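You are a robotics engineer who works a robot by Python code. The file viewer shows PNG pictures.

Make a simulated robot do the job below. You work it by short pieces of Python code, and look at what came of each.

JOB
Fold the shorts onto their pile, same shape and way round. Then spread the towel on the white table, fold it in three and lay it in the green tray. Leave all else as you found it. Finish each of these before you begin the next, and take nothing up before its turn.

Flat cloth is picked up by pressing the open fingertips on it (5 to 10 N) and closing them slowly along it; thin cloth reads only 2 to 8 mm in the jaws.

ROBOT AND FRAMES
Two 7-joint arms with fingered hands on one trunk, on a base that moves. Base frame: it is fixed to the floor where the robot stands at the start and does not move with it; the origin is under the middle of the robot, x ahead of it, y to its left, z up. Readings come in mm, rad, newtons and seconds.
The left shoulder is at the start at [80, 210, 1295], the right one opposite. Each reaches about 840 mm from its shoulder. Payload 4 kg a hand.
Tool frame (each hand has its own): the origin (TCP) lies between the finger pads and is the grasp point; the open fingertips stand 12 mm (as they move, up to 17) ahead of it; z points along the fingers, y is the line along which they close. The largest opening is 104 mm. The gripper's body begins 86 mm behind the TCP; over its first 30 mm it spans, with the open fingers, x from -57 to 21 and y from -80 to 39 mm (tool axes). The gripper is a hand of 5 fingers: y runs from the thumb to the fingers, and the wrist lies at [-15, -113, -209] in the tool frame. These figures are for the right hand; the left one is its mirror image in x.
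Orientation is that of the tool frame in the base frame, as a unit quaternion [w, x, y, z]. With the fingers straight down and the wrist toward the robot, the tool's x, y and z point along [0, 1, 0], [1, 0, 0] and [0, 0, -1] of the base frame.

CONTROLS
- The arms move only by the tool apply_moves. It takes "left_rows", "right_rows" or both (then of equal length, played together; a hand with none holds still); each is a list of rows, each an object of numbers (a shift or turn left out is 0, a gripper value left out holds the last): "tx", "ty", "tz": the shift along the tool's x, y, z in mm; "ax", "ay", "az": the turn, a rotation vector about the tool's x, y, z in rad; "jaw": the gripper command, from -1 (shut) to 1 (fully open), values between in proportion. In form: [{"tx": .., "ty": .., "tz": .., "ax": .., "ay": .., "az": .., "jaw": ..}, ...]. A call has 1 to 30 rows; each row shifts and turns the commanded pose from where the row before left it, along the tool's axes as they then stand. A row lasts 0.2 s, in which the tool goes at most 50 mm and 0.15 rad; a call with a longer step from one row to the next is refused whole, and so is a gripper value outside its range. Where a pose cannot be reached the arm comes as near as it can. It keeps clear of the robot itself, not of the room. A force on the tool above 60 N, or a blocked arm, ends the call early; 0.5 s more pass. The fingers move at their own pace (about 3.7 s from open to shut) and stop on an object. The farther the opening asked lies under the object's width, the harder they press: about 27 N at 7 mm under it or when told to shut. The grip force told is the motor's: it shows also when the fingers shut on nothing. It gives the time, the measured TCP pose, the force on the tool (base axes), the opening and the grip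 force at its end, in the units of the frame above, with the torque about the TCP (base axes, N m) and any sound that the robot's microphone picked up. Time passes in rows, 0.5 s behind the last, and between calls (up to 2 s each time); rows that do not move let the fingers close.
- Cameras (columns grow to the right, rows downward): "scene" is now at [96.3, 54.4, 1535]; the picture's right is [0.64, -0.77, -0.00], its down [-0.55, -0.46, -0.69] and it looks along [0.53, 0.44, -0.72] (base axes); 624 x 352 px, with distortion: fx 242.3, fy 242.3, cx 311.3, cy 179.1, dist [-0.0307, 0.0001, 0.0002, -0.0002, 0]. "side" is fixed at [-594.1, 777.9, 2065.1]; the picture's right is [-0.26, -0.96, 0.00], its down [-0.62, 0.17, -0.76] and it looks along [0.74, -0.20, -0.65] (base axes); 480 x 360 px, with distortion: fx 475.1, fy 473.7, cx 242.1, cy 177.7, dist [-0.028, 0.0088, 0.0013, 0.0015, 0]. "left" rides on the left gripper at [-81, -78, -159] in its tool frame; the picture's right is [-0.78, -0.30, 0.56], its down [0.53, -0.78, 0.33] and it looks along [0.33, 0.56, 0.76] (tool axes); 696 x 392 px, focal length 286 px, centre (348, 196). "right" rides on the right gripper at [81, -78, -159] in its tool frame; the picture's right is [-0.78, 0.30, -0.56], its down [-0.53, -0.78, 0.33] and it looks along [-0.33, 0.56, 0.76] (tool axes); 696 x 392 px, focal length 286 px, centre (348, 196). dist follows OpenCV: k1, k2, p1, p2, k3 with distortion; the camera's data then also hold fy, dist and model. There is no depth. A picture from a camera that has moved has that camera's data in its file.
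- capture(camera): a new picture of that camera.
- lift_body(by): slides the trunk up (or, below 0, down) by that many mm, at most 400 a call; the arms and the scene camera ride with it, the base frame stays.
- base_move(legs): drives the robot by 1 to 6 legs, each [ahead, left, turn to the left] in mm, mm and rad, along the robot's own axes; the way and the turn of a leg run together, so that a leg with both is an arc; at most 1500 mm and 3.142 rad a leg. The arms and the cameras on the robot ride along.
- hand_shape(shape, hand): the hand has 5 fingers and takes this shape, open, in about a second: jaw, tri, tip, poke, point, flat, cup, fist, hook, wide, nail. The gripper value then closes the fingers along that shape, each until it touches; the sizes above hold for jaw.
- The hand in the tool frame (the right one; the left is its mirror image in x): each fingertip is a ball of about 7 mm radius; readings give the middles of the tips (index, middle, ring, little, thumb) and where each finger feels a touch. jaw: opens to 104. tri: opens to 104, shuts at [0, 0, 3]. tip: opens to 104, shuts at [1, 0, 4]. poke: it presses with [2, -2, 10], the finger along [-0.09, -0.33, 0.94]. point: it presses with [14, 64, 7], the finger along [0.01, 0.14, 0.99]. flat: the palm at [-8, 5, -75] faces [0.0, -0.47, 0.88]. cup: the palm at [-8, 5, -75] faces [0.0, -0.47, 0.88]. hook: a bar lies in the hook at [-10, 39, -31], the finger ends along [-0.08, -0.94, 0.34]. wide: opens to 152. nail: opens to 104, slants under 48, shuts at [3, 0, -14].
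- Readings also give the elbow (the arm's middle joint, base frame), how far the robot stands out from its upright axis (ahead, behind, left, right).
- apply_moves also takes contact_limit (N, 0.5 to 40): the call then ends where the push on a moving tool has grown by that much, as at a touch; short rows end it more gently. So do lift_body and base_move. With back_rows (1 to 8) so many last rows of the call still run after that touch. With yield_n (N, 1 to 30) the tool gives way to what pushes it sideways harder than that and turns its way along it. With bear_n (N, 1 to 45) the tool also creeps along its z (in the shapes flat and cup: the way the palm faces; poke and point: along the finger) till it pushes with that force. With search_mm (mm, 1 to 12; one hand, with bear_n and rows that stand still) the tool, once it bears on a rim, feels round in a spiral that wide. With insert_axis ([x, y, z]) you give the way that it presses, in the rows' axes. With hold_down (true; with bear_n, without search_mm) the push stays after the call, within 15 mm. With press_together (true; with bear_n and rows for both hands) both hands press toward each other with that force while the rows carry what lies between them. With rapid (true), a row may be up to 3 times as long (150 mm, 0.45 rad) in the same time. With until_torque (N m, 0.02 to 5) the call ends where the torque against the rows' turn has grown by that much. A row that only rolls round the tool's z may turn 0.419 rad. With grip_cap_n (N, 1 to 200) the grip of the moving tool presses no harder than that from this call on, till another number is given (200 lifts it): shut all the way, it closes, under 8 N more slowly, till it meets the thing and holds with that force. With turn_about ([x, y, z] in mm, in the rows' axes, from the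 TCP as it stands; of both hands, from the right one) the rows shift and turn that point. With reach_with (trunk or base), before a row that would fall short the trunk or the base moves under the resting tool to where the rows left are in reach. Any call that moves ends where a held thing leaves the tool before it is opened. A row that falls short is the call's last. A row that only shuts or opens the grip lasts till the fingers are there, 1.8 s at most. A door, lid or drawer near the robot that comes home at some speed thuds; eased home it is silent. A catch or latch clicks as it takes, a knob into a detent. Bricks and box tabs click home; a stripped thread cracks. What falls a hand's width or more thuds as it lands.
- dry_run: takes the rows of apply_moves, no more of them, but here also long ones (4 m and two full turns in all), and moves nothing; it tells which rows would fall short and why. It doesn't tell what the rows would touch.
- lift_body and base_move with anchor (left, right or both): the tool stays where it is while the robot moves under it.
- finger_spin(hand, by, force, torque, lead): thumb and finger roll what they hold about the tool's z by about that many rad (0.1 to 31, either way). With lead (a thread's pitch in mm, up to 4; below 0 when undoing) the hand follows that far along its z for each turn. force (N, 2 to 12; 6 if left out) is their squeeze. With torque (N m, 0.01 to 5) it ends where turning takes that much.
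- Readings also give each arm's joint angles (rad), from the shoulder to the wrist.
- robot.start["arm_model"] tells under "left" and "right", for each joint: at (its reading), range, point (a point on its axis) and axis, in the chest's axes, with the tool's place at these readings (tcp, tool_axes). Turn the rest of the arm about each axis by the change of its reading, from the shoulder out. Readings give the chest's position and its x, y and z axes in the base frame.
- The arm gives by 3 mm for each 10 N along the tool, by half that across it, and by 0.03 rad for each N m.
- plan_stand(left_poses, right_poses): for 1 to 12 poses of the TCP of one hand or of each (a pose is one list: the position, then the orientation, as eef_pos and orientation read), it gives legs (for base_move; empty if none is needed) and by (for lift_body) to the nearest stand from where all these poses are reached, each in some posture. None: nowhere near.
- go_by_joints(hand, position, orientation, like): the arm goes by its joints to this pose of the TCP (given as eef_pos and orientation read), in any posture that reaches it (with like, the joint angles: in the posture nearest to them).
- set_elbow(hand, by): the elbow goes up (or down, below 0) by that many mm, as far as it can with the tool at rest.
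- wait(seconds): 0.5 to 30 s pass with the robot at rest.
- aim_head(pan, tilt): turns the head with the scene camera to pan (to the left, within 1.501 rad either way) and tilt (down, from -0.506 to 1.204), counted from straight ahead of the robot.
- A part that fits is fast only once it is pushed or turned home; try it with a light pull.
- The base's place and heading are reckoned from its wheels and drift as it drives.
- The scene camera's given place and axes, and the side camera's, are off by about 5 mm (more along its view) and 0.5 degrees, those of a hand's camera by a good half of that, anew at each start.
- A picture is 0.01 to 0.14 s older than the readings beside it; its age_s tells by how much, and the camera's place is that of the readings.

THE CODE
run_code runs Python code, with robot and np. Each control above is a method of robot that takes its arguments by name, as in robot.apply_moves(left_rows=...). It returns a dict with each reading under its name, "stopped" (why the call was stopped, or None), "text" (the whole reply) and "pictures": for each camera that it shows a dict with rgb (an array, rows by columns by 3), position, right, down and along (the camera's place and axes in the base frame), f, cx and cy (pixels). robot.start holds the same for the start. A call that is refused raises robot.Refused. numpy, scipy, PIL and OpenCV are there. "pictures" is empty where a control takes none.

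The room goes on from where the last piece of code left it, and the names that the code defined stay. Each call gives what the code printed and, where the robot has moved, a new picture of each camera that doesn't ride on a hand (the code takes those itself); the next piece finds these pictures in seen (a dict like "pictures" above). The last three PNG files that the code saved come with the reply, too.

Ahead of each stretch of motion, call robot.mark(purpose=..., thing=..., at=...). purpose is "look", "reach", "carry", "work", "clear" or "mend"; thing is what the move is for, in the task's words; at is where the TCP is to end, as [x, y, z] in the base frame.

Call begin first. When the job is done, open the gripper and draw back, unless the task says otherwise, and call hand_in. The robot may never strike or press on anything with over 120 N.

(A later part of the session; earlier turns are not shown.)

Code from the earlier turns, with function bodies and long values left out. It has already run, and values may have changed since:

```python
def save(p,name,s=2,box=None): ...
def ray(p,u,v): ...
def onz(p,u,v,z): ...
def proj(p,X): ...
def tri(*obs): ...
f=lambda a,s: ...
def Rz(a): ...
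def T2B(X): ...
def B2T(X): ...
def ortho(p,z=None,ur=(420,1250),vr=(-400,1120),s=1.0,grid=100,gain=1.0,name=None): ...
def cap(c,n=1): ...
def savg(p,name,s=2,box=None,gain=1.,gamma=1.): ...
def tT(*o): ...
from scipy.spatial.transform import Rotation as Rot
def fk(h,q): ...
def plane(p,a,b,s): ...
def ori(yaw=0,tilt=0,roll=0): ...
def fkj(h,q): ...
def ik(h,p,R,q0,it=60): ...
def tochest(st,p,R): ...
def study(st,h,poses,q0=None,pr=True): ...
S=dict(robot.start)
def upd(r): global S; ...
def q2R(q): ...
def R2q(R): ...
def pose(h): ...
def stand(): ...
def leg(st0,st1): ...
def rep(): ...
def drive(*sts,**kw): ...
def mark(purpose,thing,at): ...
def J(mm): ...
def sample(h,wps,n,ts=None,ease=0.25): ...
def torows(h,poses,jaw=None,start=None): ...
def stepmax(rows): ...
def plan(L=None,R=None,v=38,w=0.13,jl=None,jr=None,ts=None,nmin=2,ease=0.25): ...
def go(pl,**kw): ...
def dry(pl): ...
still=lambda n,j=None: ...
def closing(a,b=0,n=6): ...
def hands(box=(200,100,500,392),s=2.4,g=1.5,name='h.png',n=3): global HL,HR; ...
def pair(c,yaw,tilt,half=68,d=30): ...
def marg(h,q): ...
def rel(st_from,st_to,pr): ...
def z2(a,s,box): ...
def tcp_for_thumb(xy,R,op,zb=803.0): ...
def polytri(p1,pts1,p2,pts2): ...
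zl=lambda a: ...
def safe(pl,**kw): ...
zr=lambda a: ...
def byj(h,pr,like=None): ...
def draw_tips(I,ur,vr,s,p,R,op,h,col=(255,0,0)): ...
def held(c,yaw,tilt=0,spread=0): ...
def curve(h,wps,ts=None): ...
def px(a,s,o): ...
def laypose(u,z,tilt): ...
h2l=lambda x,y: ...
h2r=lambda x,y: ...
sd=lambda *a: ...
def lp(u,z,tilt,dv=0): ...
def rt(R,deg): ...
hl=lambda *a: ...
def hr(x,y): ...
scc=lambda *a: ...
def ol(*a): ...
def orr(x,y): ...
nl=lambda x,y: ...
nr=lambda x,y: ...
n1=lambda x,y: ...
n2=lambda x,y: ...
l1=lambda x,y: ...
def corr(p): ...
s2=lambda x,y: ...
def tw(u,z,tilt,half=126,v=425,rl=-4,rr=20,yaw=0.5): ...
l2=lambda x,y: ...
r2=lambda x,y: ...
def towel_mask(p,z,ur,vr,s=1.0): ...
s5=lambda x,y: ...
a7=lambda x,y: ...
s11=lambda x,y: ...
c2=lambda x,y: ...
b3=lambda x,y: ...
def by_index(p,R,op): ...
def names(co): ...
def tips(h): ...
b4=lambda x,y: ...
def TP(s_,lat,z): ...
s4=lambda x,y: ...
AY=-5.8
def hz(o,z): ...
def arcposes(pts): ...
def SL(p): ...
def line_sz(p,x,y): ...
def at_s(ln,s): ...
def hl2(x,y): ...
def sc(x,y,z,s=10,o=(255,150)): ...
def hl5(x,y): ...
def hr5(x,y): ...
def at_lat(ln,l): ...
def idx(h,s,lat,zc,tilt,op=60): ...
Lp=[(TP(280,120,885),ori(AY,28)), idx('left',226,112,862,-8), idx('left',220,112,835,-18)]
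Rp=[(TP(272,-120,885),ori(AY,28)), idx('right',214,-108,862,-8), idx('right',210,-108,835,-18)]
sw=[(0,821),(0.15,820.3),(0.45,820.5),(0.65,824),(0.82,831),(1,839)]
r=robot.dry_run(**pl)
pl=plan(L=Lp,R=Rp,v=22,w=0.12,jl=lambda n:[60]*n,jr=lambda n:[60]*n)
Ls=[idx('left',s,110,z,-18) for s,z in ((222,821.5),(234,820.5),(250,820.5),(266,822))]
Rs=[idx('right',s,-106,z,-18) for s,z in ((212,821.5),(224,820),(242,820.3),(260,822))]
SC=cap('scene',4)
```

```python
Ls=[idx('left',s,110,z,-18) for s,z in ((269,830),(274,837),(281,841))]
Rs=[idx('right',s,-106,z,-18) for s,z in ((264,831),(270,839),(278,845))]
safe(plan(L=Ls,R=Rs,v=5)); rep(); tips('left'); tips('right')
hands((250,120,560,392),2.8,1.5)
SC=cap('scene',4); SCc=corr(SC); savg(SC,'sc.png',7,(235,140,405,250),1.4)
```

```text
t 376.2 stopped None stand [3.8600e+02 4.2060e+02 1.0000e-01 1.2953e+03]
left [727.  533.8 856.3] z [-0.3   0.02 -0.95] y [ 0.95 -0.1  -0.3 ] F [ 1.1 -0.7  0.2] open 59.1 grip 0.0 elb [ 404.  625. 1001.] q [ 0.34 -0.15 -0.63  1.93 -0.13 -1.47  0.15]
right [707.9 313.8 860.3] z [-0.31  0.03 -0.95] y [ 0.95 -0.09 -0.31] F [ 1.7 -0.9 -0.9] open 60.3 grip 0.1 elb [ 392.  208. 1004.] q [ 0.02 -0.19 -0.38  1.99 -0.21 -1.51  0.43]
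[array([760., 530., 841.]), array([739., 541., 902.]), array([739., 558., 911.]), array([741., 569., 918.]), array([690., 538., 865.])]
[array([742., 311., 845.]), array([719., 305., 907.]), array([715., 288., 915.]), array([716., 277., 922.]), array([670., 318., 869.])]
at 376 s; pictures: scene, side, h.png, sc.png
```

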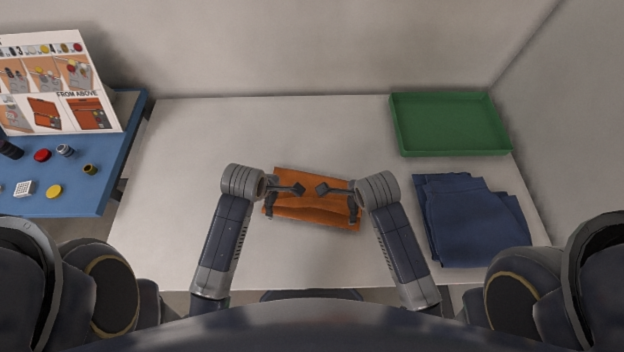

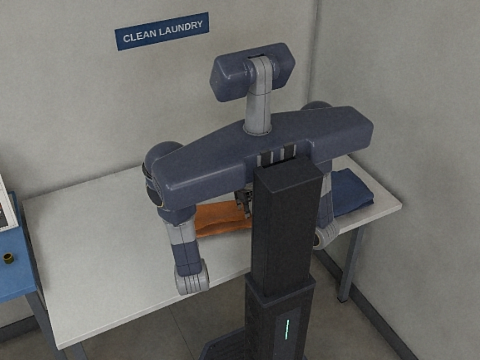

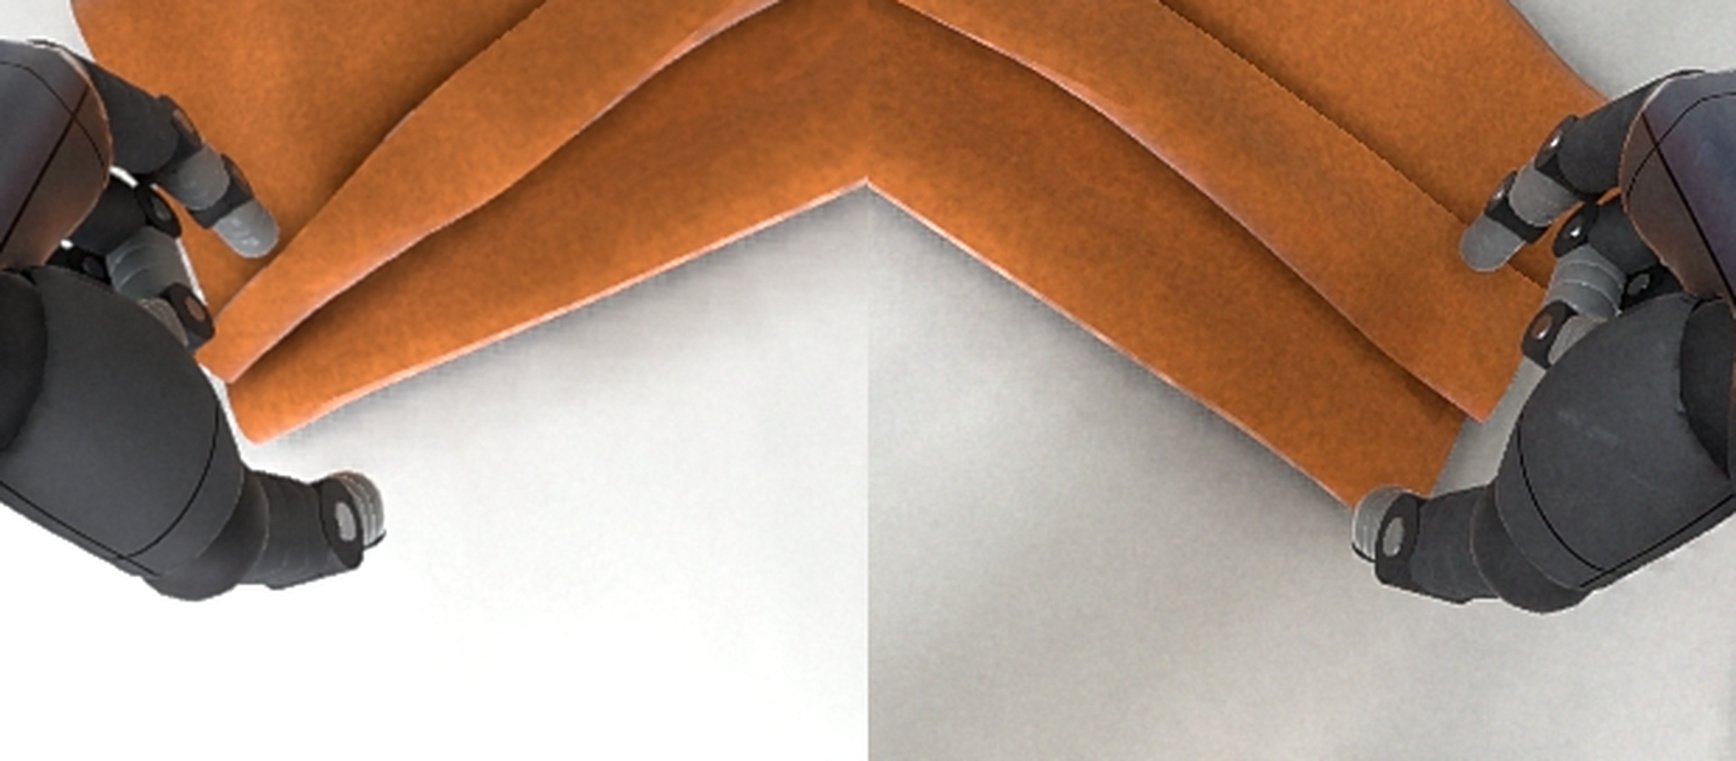

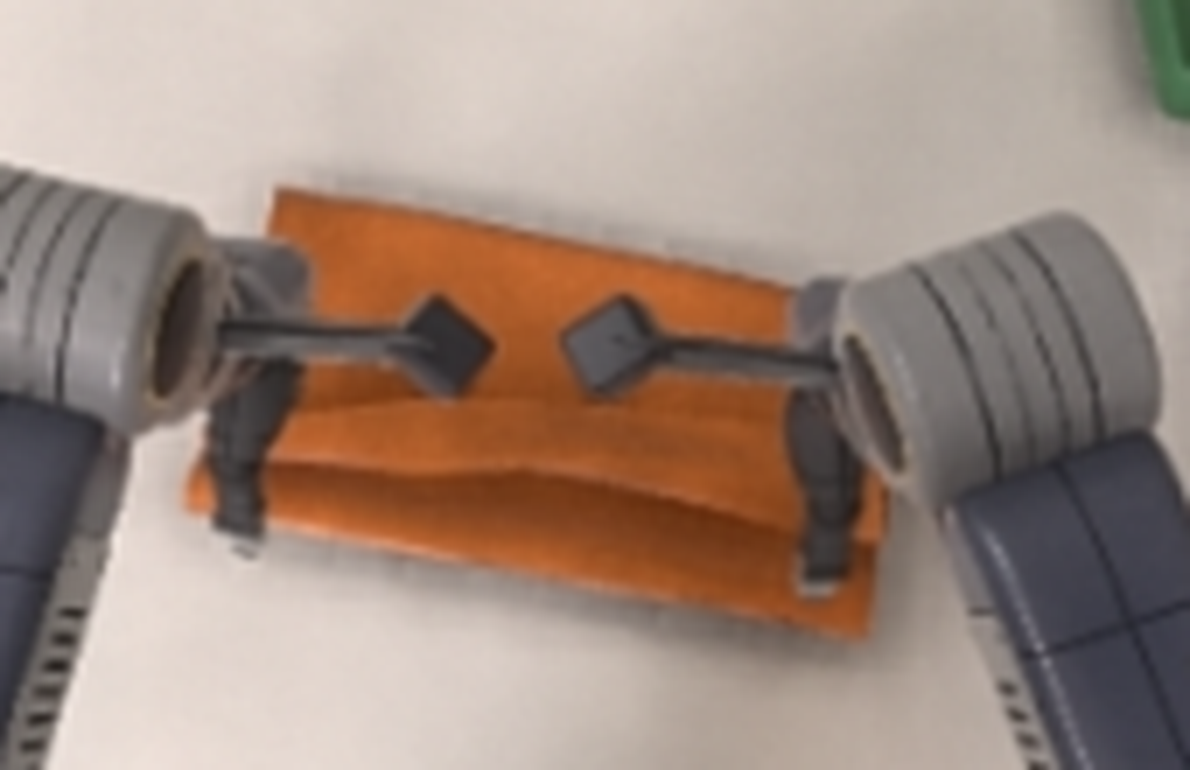

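```python
HL=cap('left',6); HR=cap('right',6)
savg(HL,'l.png',7,(280,130,450,300),1.6)
savg(HR,'r.png',2,(0,0,696,392),1.4)
def l7(x,y): return line_sz(HL,280+(x+.5)/7-.5,130+(y+.5)/7-.5)
def at_z(ln,z): o,d=ln; t=(z-o[2])/d[2]; return np.round(o+t*d,1)
print(SL(B2T(HL['position'])), [SL(t) for t in map(np.array,[[760,530,841],[742,311,845]])])
```

```text
[ 340.8   31.3 1031.3] [array([281.7, 111.6, 841. ]), array([ 277.5, -108.1,  845. ])]
at 376 s; pictures: l.png, r.png
```

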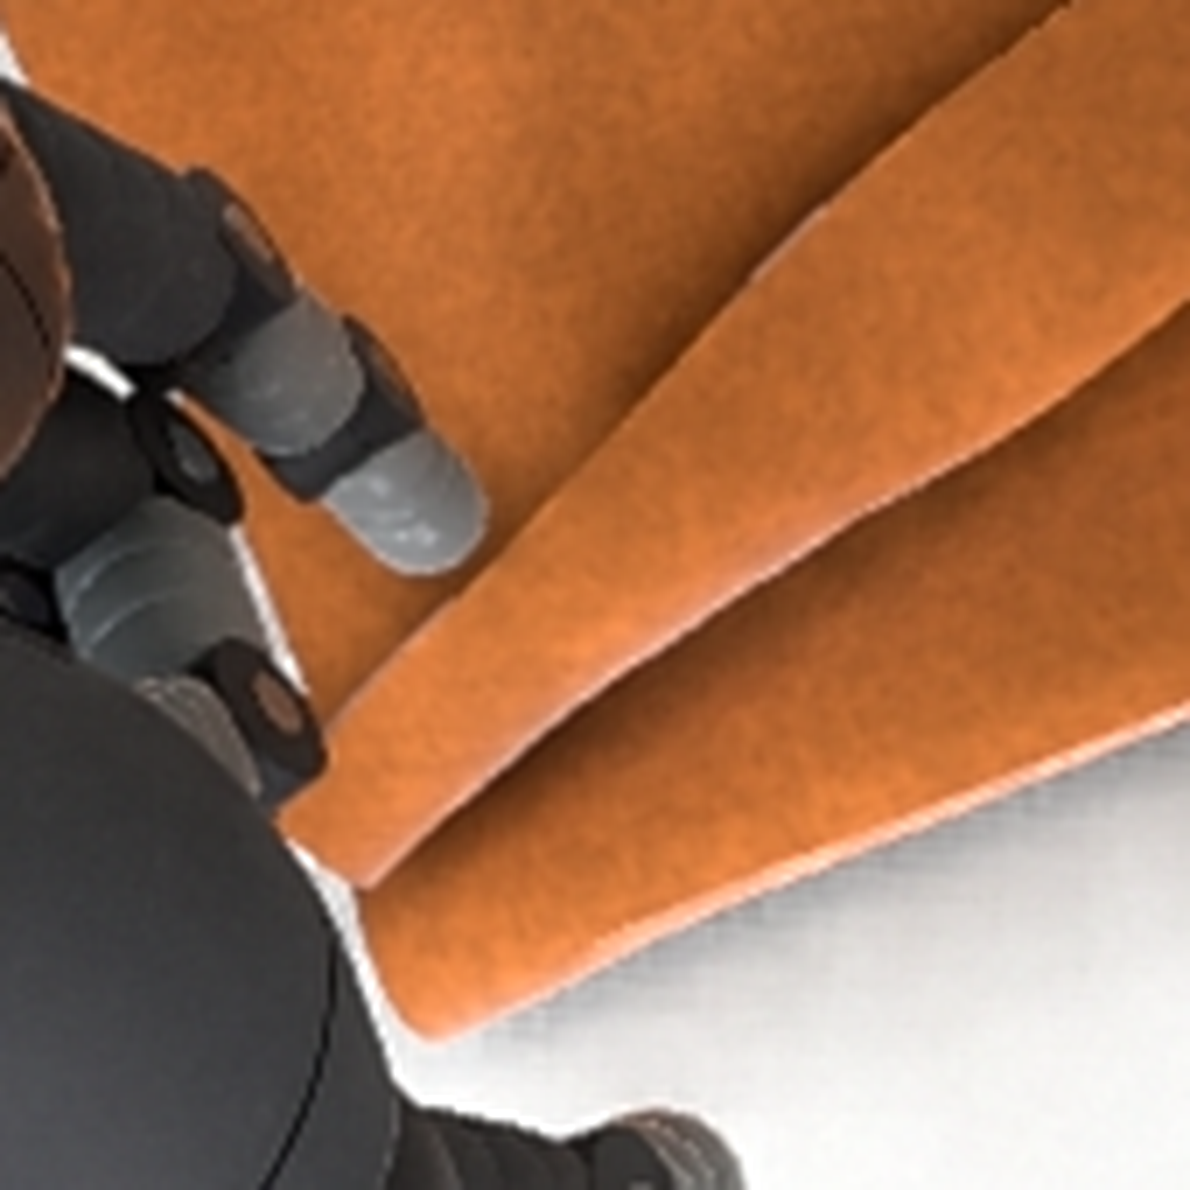

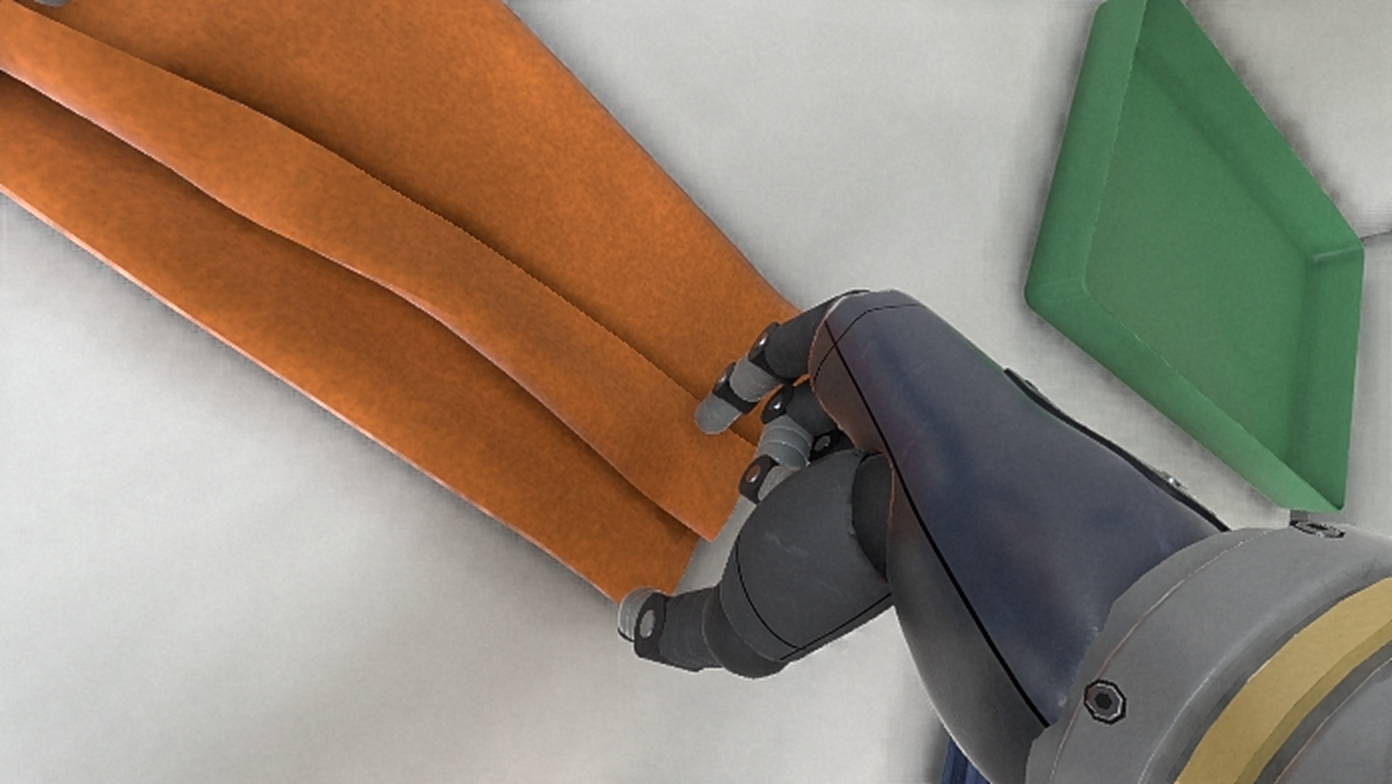

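```python
for z in (830,840): print(z,'edge',at_z(l7(470,580),z),at_z(l7(280,822),z),at_z(l7(800,235),z))
for z in (818,826): print(z,'crest',at_z(l7(560,710),z),at_z(l7(370,888),z),at_z(l7(900,495),z))
print('f1',at_z(l7(430,1040),812),at_z(l7(700,915),812),at_z(l7(1180,712),812))
def r2(x,y): return line_sz(HR,(x+.5)/2-.5,(y+.5)/2-.5)
print('R edge',[at_z(r2(*q),819) for q in ((690,392),(600,323),(470,235),(340,160),(230,100))])
print('R crest',[at_z(r2(*q),818) for q in ((712,541),(600,455),(500,368),(400,295),(230,208))])
print('R f1',[at_z(r2(*q),812) for q in ((615,600),(400,455),(200,322),(5,192))])
print('R f2',[at_z(r2(*q),815) for q in ((790,308),(650,157),(505,3))])
```

```text
830 edge [284.7 112.7 830. ] [296.4 147.8 830. ] [273.1  61.4 830. ]
840 edge [287.5 108.7 840. ] [298.6 142.  840. ] [276.4  59.9 840. ]
818 crest [300.3 115.1 818. ] [306.5 147.4 818. ] [299.9  68.7 818. ]
826 crest [301.8 112.  826. ] [307.8 143.1 826. ] [301.4  67.3 826. ]
f1 [324.9 152.2 812. ] [327.6 113.9 812. ] [333.4  56.5 812. ]
R edge [array([ 267.1, -105.9,  819. ]), array([264.9, -58.8, 819. ]), array([265.8,  -2.6, 819. ]), array([270.2,  42.5, 819. ]), array([274.5,  74.8, 819. ])]
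R crest [array([ 315.5, -147.1,  818. ]), array([309. , -86.2, 818. ]), array([300.8, -37.1, 818. ]), array([297.7,   3.6, 818. ]), array([303.,  56., 818.])]
R f1 [array([ 354.1, -123. ,  812. ]), array([343.9, -26. , 812. ]), array([337. ,  43.8, 812. ]), array([331.5,  99. , 812. ])]
R f2 [array([ 202.8, -131.1,  815. ]), array([189. , -39.6, 815. ]), array([178.1,  37.7, 815. ])]
at 376 s; pictures: none, as the robot has not moved
```

```python
def rows_from(h,poses,ops):
    p,R=pose(h); rows=[]
    for (q,Q),o in zip(poses,ops):
        d=R.T@(np.array(q)-p); w=Rot.from_matrix(R.T@Q).as_rotvec()
        row=dict(tx=float(d[0]),ty=float(d[1]),tz=float(d[2]),ax=float(w[0]),ay=float(w[1]),az=float(w[2]))
        if o is not None: row['jaw']=J(o)
        rows.append(row); p,R=np.array(q),Q
    return rows
print(pose('left')[1].round(2), ori(AY,-18).round(2))
seq=[(54,281.7,841,-17),(48,281.7,841,-16),(42,281.7,841,-15),(36,281.7,841,-14),(31,281.7,841,-13),(26,281.7,841,-12),(21,282,841,-11),(15.5,286,840,-10),(10,289,837,-9),(5,291,834,-8),(0,292,832,-8)]
poses=[idx('left',s,111.6,z,t,op=o) for o,s,z,t in seq]
rows=rows_from('left',poses,[o for o,_,_,_ in seq])+still(4,0)
r=robot.dry_run(left_rows=rows); print(r['text'][:200])
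```

```text
[[ 0.1   0.95 -0.3 ]
 [ 1.   -0.1   0.02]
 [-0.01 -0.3  -0.95]] [[ 0.1   0.95 -0.31]
 [ 0.99 -0.1   0.03]
 [ 0.   -0.31 -0.95]]
every row is in reach
left fingertips at the last pose, as now bent (base frame): [[648.0, 684.0, 828.0], [613.0, 689.0, 885.0], [610.0, 705.0, 893.0], [609.0, 716.0, 900.0], [574.0, 676.0, 840.0]]
at 376 s; pictures: scene, side
```

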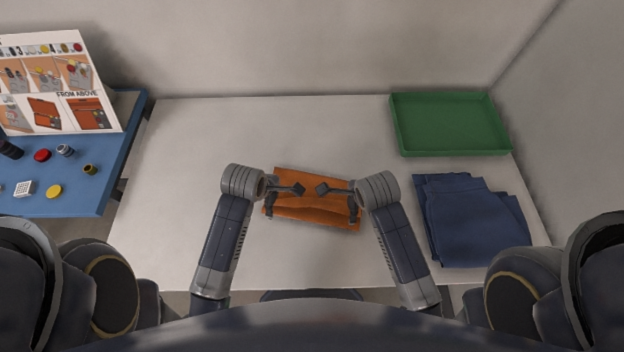

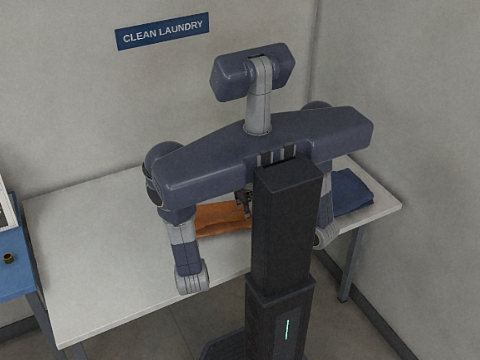

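```python
mark('mend','towel',poses[-1][0])
r=robot.apply_moves(left_rows=rows); upd(r); rep(); tips('left')
hands((250,120,560,392),2.8,1.5)
```

```text
t 379.7 stopped None stand [3.8600e+02 4.2060e+02 1.0000e-01 1.2953e+03]
left [742.9 534.6 837.7] z [-0.14  0.02 -0.99] y [ 0.98 -0.1  -0.15] F [-2.4 -1.5  3.8] open 2.1 grip 27.1 elb [ 371.  612. 1011.] q [ 0.34 -0.27 -0.57  1.91 -0.2  -1.18  0.1 ]
right [707.9 313.9 860.2] z [-0.31  0.03 -0.95] y [ 0.95 -0.09 -0.31] F [ 1.6 -1.  -0.9] open 60.3 grip 0.0 elb [ 392.  208. 1004.] q [ 0.02 -0.19 -0.38  1.99 -0.21 -1.51  0.43]
[array([749., 532., 834.]), array([749., 543., 895.]), array([748., 559., 902.]), array([750., 569., 907.]), array([736., 534., 836.])]
at 380 s; pictures: scene, side, h.png
```

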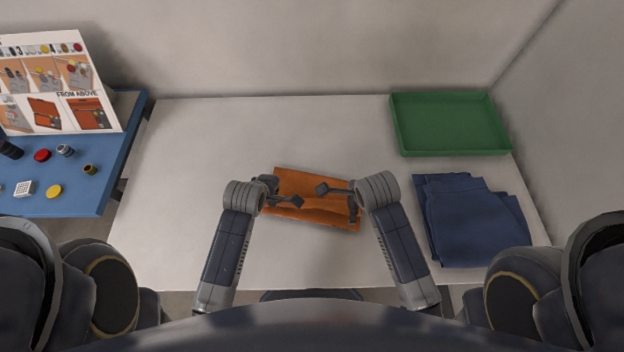

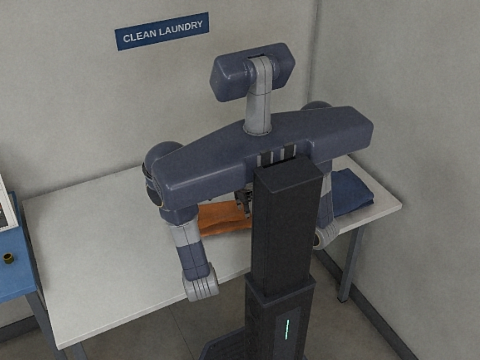

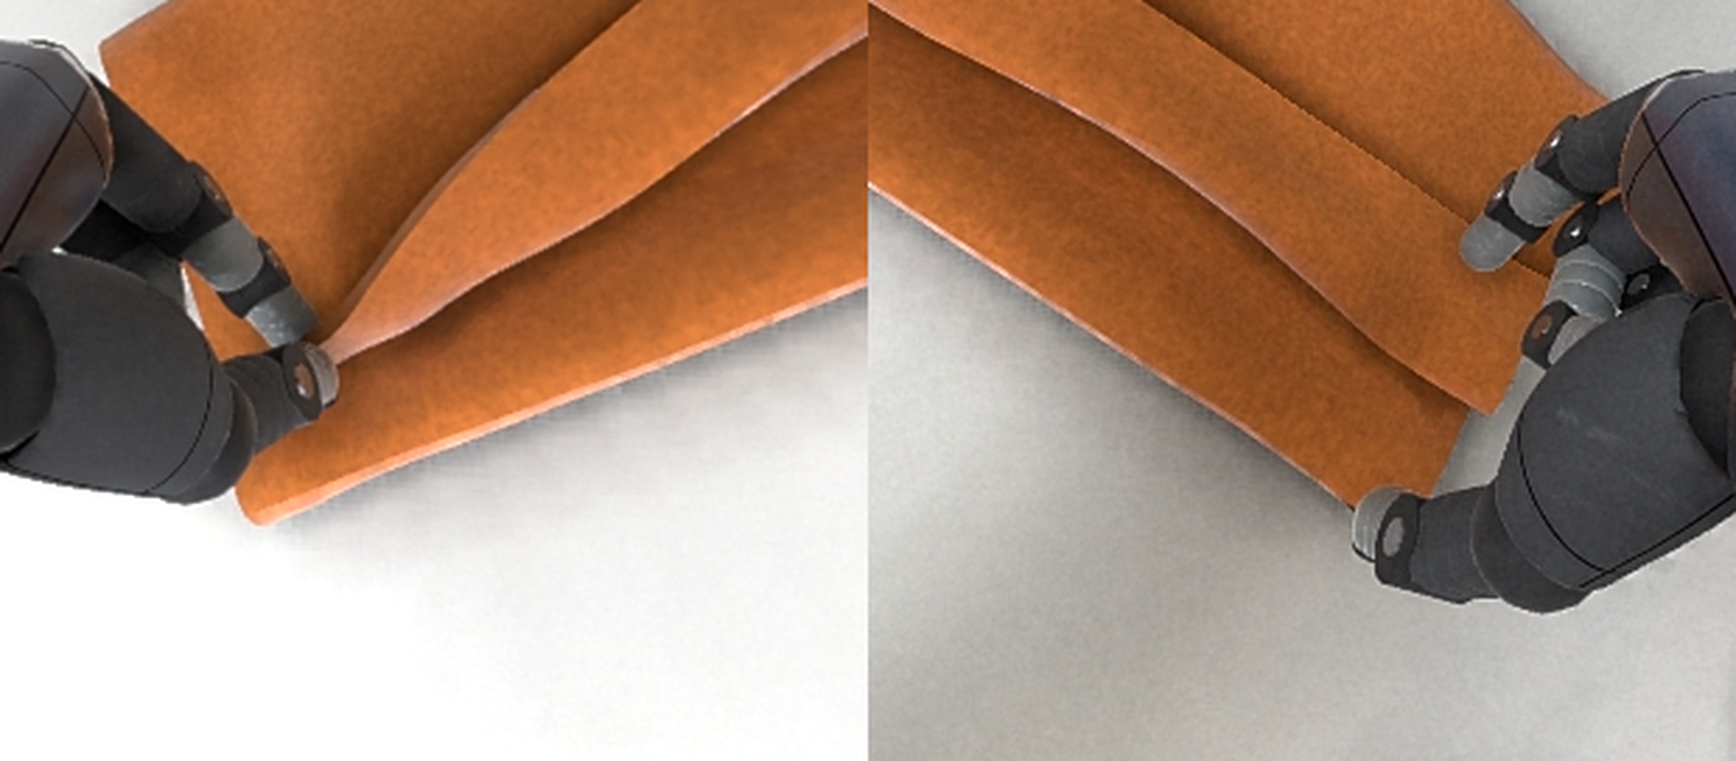

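```python
mark('mend','towel',TP(300,112,872))
pl=plan(L=[(TP(303,112,853),ori(AY,8)),(TP(301,112,874),ori(AY,22))],R=[idx('right',262,-104,842,-18),idx('right',250,-100,835,-18)],v=10,w=0.09)
safe(pl); rep(); tips('right')
hands((0,0,696,392),1.3,1.3)
SC=cap('scene',4); SCc=corr(SC); savg(SC,'sc.png',7,(235,140,405,250),1.4)
```

```text
t 381.8 stopped None stand [3.8600e+02 4.2060e+02 1.0000e-01 1.2957e+03]
left [741.2 532.  873.9] z [ 0.37 -0.04 -0.93] y [ 0.92 -0.09  0.38] F [-1.6 -1.5 -1.9] open 2.0 grip 27.1 elb [ 264.  594. 1076.] q [ 0.23 -0.69 -0.36  1.99 -0.24 -0.3   0.01]
right [736.1 317.8 850.1] z [-0.31  0.03 -0.95] y [ 0.94 -0.1  -0.31] F [ 1.  -0.9  0.2] open 60.3 grip 0.0 elb [421. 208. 999.] q [ 0.03 -0.09 -0.39  1.88 -0.18 -1.5   0.45]
[array([770., 314., 835.]), array([747., 309., 897.]), array([744., 292., 905.]), array([744., 281., 911.]), array([698., 323., 859.])]
at 382 s; pictures: scene, side, h.png, sc.png
```

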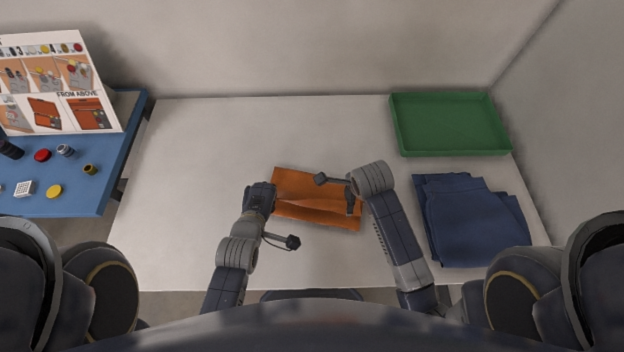

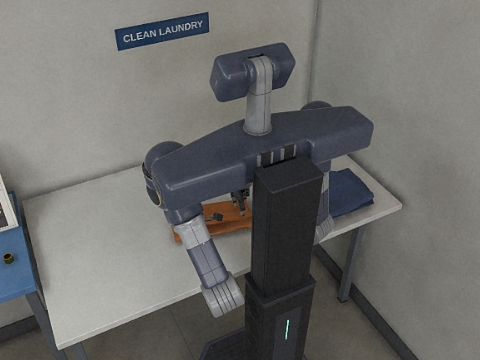

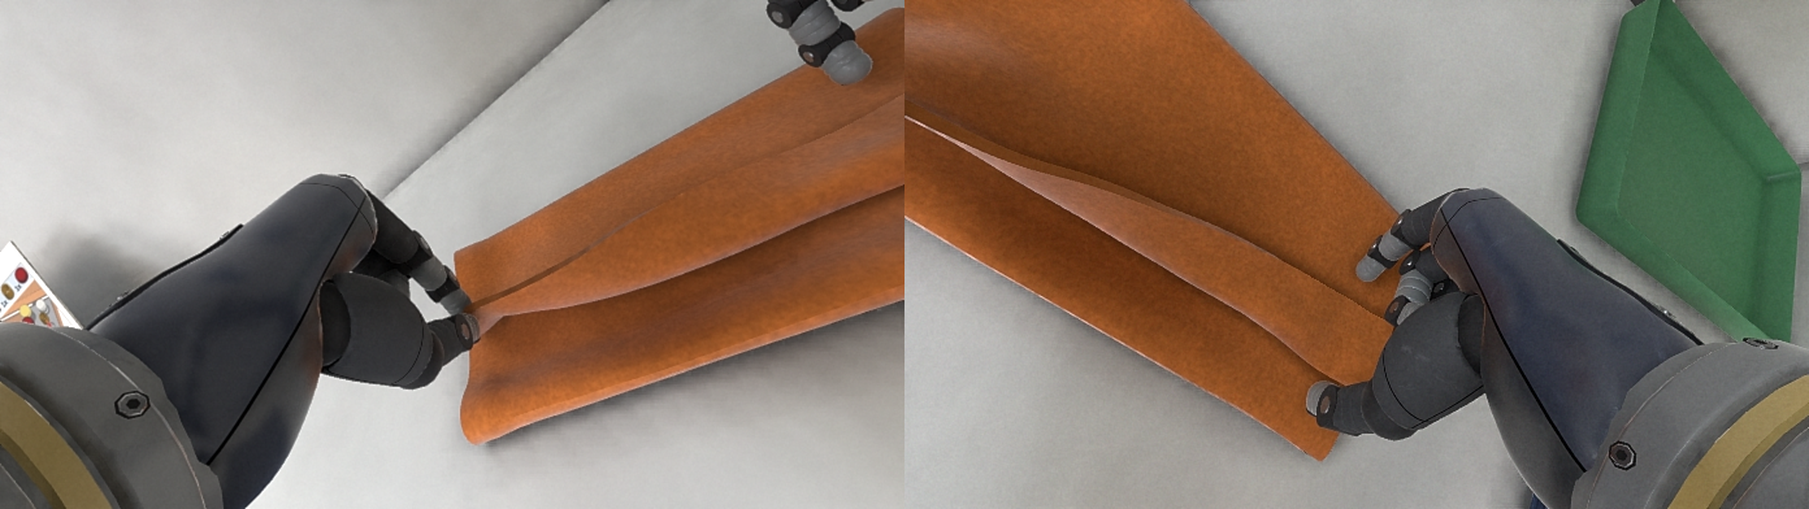

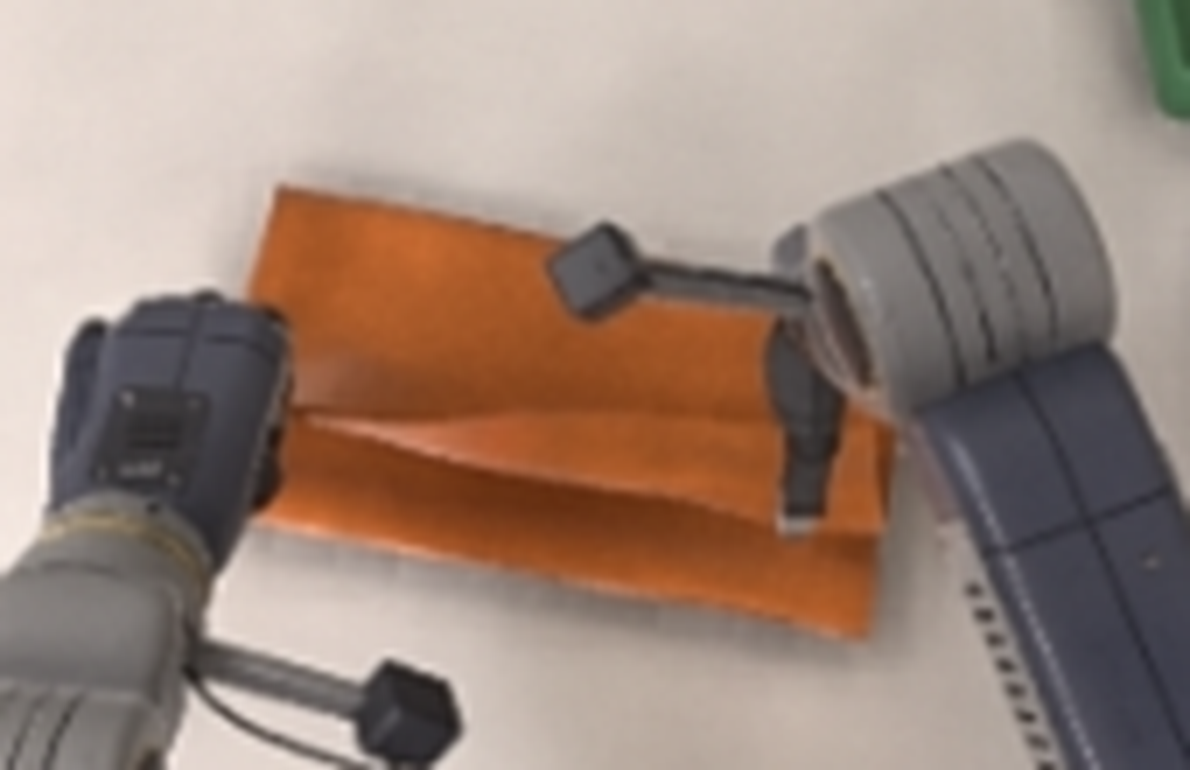

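```python
HL=cap('left',6); HR=cap('right',6)
savg(HL,'l.png',4,(340,0,696,300),1.7)
savg(HR,'r.png',4,(0,40,420,340),1.7)
```

```text
at 382 s; pictures: l.png, r.png
```

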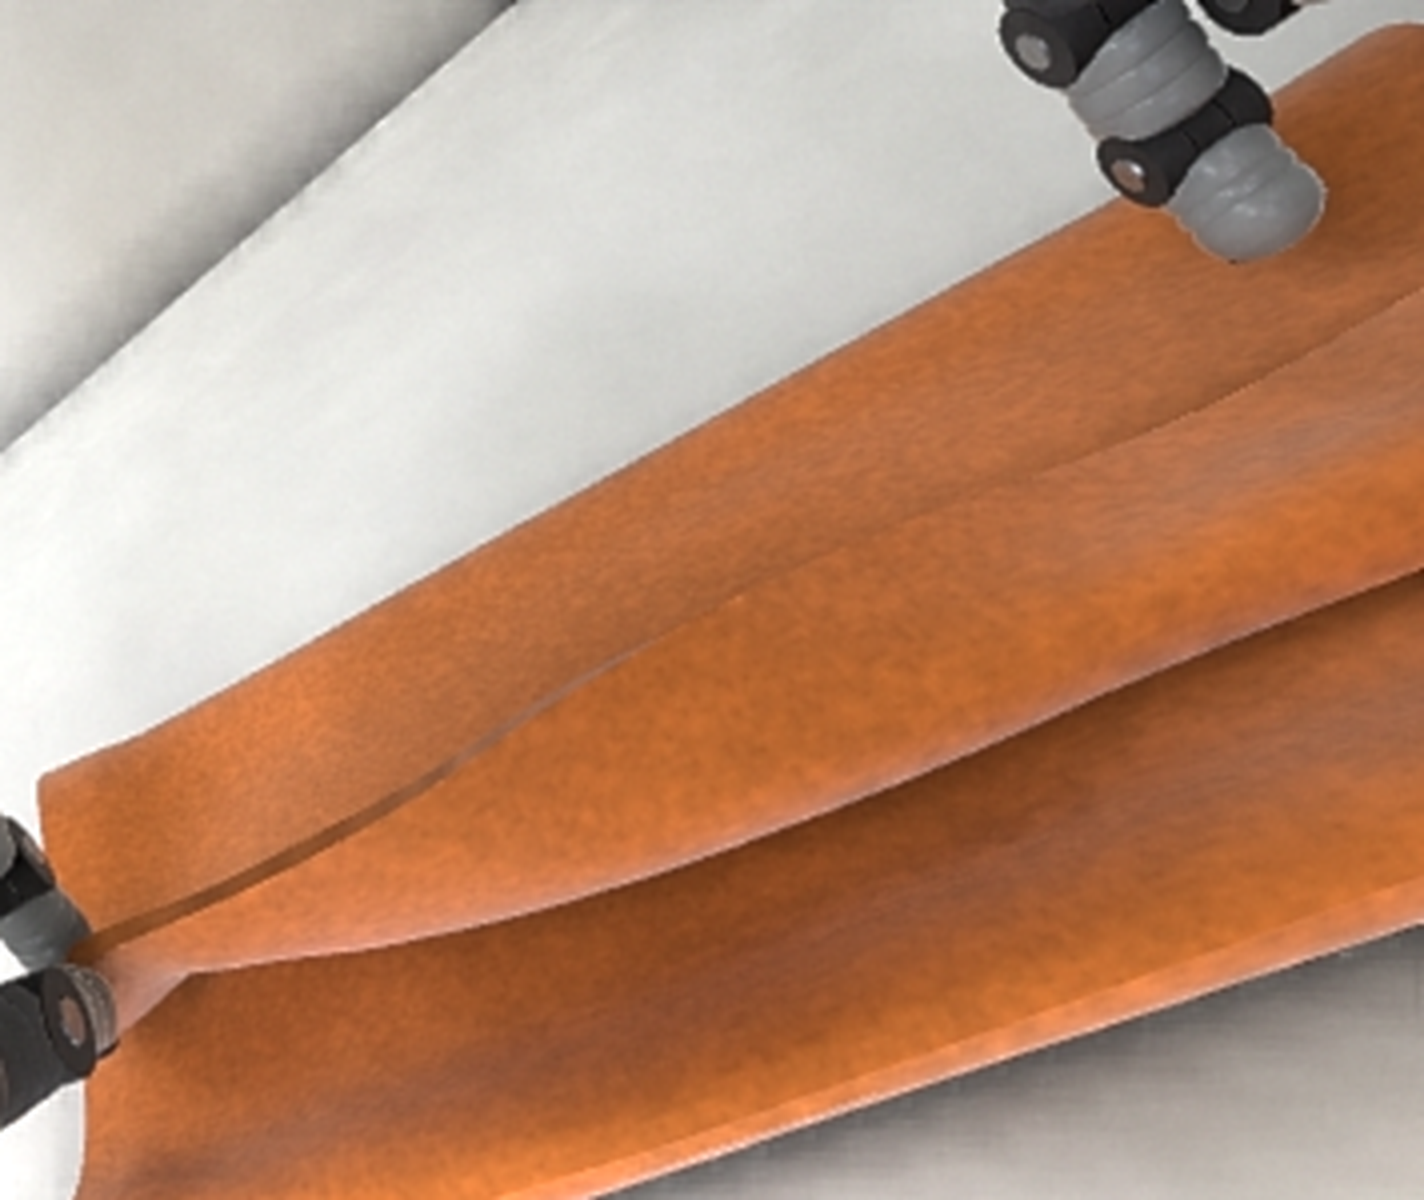

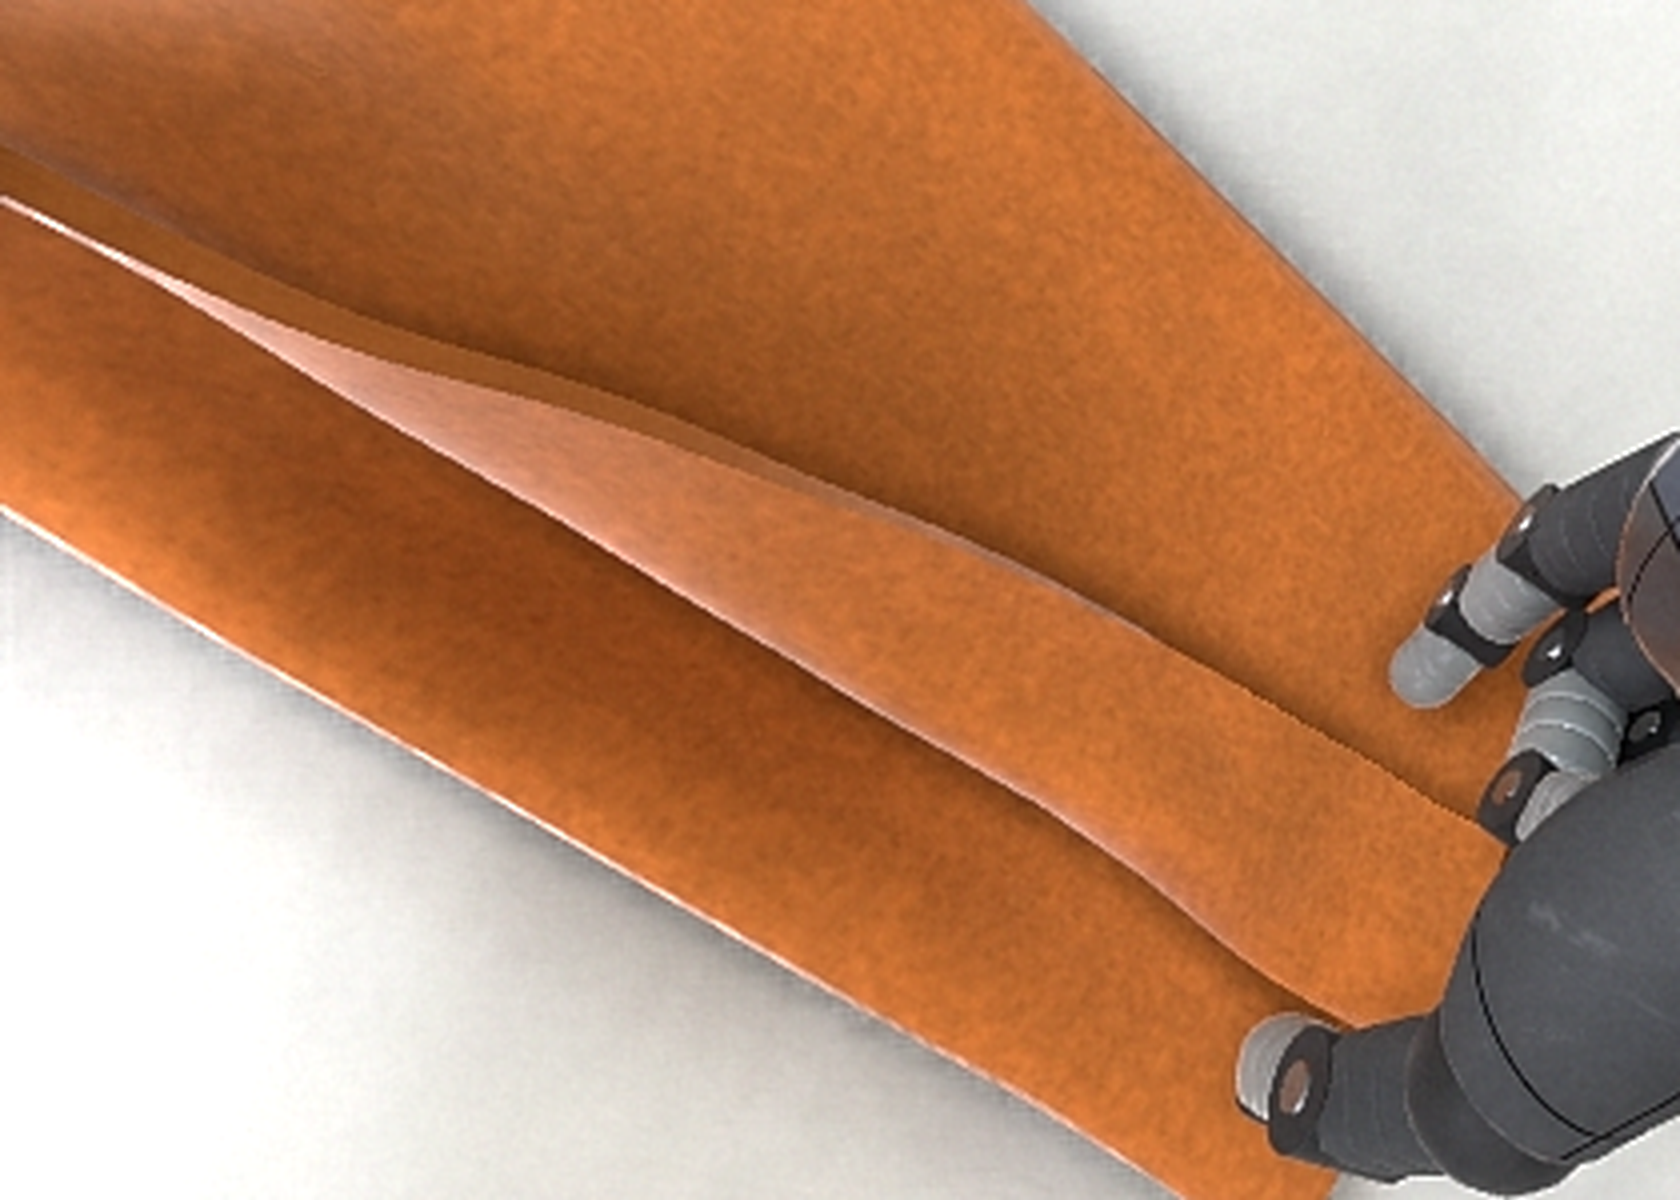

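```python
def tri_poly(A,B):
    # A: list of lines; B: list of lines (polyline, densified)
    Bd=[]
    for (o1,d1),(o2,d2) in zip(B[:-1],B[1:]):
        for t in np.linspace(0,1,20): d=d1*(1-t)+d2*t; Bd.append((o1,d/np.linalg.norm(d)))
    out=[]
    for o,d in A:
        best=None
        for o2,d2 in Bd:
            M=np.array([d,-d2]).T; t=np.linalg.lstsq(M,o2-o,rcond=None)[0]
            a=o+t[0]*d; b=o2+t[1]*d2; e=np.linalg.norm(a-b)
            if best is None or e<best[0]: best=(e,(a+b)/2)
        out.append((np.round(best[1],1),round(best[0],1)))
    return out
l4=lambda x,y: line_sz(HL,340+(x+.5)/4-.5,(y+.5)/4-.5)
r4=lambda x,y: line_sz(HR,(x+.5)/4-.5,40+(y+.5)/4-.5)
Ledge=[l4(*q) for q in ((85,948),(200,900),(330,840),(450,770),(600,670),(750,590),(900,525),(1050,470),(1200,405),(1320,348),(1423,290))]
Redge=[r4(*q) for q in ((0,175),(200,270),(400,355),(600,410),(800,478),(1000,563),(1150,637),(1300,725),(1450,815))]
for o in tri_poly(Redge,Ledge): print(o)
Lc=[l4(*q) for q in ((190,972),(400,942),(600,890),(800,820),(1000,740),(1200,648),(1423,568))]
Rc=[r4(*q) for q in ((200,310),(400,432),(600,548),(800,668),(1000,783),(1150,880),(1300,1000))]
print('crest')
for o in tri_poly(Rc,Lc): print(o)
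print(SL(B2T(HL['position'])),SL(B2T(HR['position'])))
```

```text
(array([300.6,  69.3, 872.5]), np.float64(0.1))
(array([299. ,  54.9, 869.2]), np.float64(0.2))
(array([296.3,  37.9, 866.7]), np.float64(0.3))
(array([289.7,  21.5, 861.6]), np.float64(0.3))
(array([2.834e+02, 1.000e-01, 8.559e+02]), np.float64(0.2))
(array([277.5, -27.6, 847. ]), np.float64(0.2))
(array([273. , -54.4, 836.5]), np.float64(0.0))
(array([270.6, -88.1, 827.9]), np.float64(0.3))
(array([ 267.2, -119.9,  823.2]), np.float64(12.5))
crest
(array([301.6,  63. , 846.6]), np.float64(0.0))
(array([302.6,  42.6, 839.2]), np.float64(0.3))
(array([303.2,  17.8, 831.9]), np.float64(0.7))
(array([304.3, -12.4, 826.6]), np.float64(0.3))
(array([304.9, -47.8, 823. ]), np.float64(0.4))
(array([306.7, -79.2, 818.4]), np.float64(2.4))
(array([309.6, -94.6, 825.6]), np.float64(36.6))
[433.2  30.9 991.4] [ 308.4  -21.1 1026. ]
at 382 s; pictures: none, as the robot has not moved
```

```python
mark('mend','towel',idx('right',300,-112,836,-10)[0])
P=[(252,-55,837,-18,60),(263,-33,832,-18,60),(283,-35,830,-17,58),(293,-58,830,-15,52),(297,-88,832,-12,44),(300,-112,836,-10,38)]
Rs=[idx('right',s,l,z,t,op=o) for s,l,z,t,o in P]
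pl=plan(R=Rs,v=12,jr=lambda n:list(np.interp(np.arange(n),[0,n*0.45,n-1],[60,60,38])))
print(len(pl['right_rows']))
safe(pl); rep(); tips('right')
hands((0,0,696,392),1.3,1.3)
```

```text
23
t 386.9 stopped None stand [3.8600e+02 4.2060e+02 1.0000e-01 1.2957e+03]
left [740.7 531.9 873.8] z [ 0.37 -0.04 -0.93] y [ 0.92 -0.09  0.38] F [-1.6 -1.5 -1.8] open 2.0 grip 26.2 elb [ 264.  594. 1076.] q [ 0.23 -0.69 -0.36  1.99 -0.24 -0.3   0.01]
right [693.5 309.5 844.2] z [-0.17  0.02 -0.99] y [ 0.98 -0.09 -0.17] F [ 0.6 -1.  -1.1] open 34.2 grip 0.1 elb [ 338.  198. 1025.] q [-0.08 -0.39 -0.32  2.02 -0.34 -1.23  0.49]
[array([716., 308., 836.]), array([697., 300., 891.]), array([693., 284., 900.]), array([692., 273., 906.]), array([669., 312., 846.])]
at 387 s; pictures: scene, side, h.png
```

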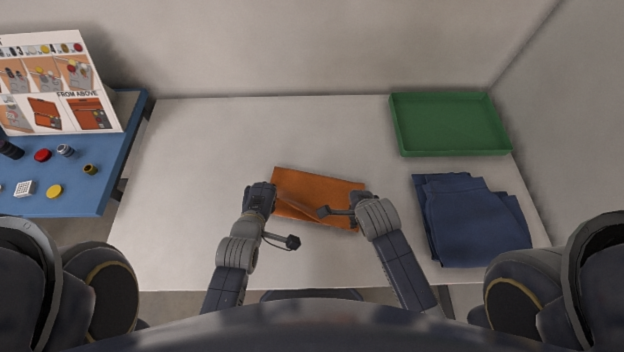

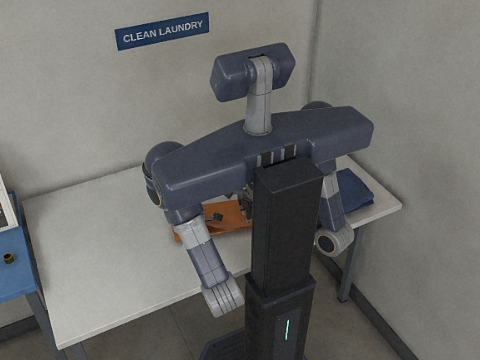

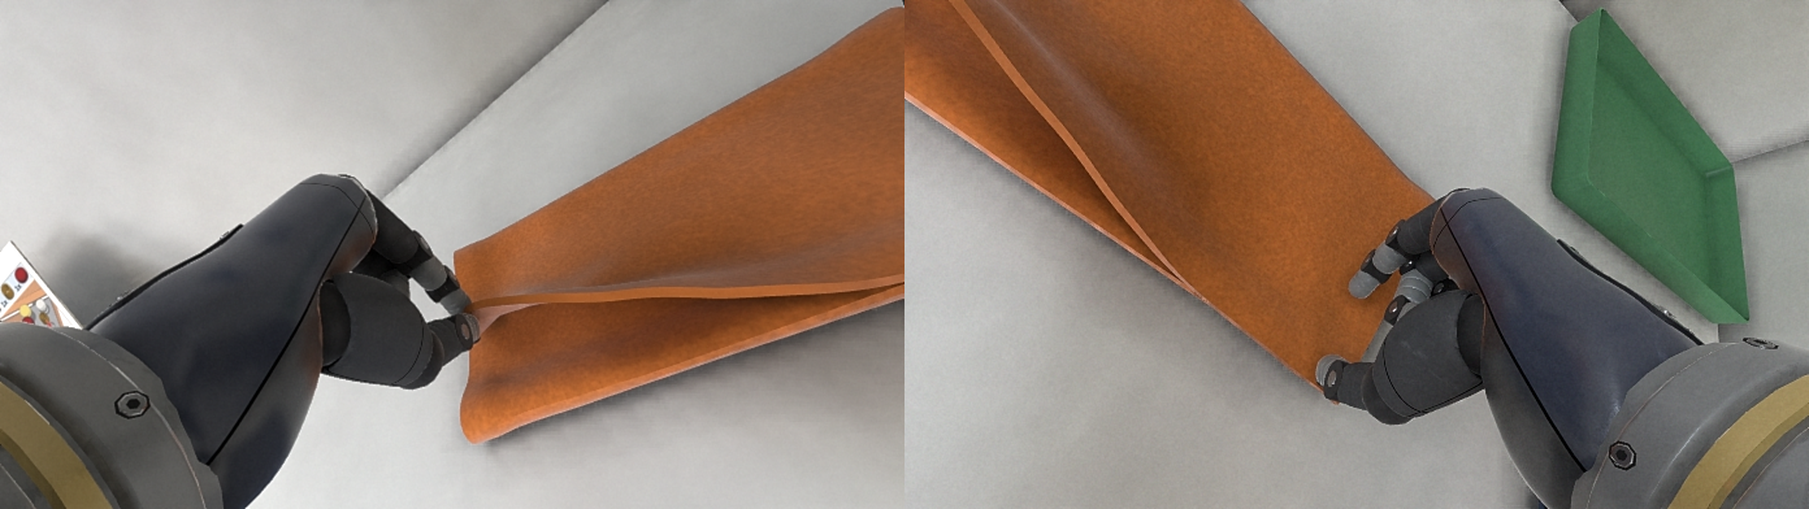

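```python
mark('work','towel',TP(318,112,838))
pl=plan(L=[(TP(312,112,856),ori(AY,25)),(TP(318,112,838),ori(AY,27))],R=[(TP(330,-112,862),ori(AY-2,-3)),(TP(338,-112,878),ori(AY-4,5))],v=9,w=0.09,jr=lambda n:list(np.linspace(38,56,n)))
pl['left_rows']+=[{'ty':1.5,'jaw':J(o)} for o in (8,14,20,26)]+still(2,26)
pl['right_rows']+=still(6)
safe(pl); rep()
hands((0,0,696,392),1.3,1.3)
SC=cap('scene',4); SCc=corr(SC); savg(SC,'sc.png',7,(235,140,405,250),1.4)
```

```text
t 389.4 stopped None stand [3.8600e+02 4.2060e+02 1.0000e-01 1.2947e+03]
left [728.8 533.9 840.8] z [ 0.45 -0.04 -0.89] y [ 0.89 -0.09  0.45] F [-4.1 -1.6 -0.6] open 26.3 grip 0.1 elb [ 255.  589. 1085.] q [ 0.24 -0.73 -0.32  1.83 -0.25 -0.02  0.01]
right [681.3 313.2 878.3] z [ 0.09 -0.01 -1.  ] y [ 0.98 -0.17  0.09] F [0.1 0.4 0.2] open 55.4 grip 0.0 elb [ 279.  187. 1062.] q [-0.1  -0.62 -0.45  2.13 -0.76 -0.99  0.81]
at 389 s; pictures: scene, side, h.png, sc.png
```

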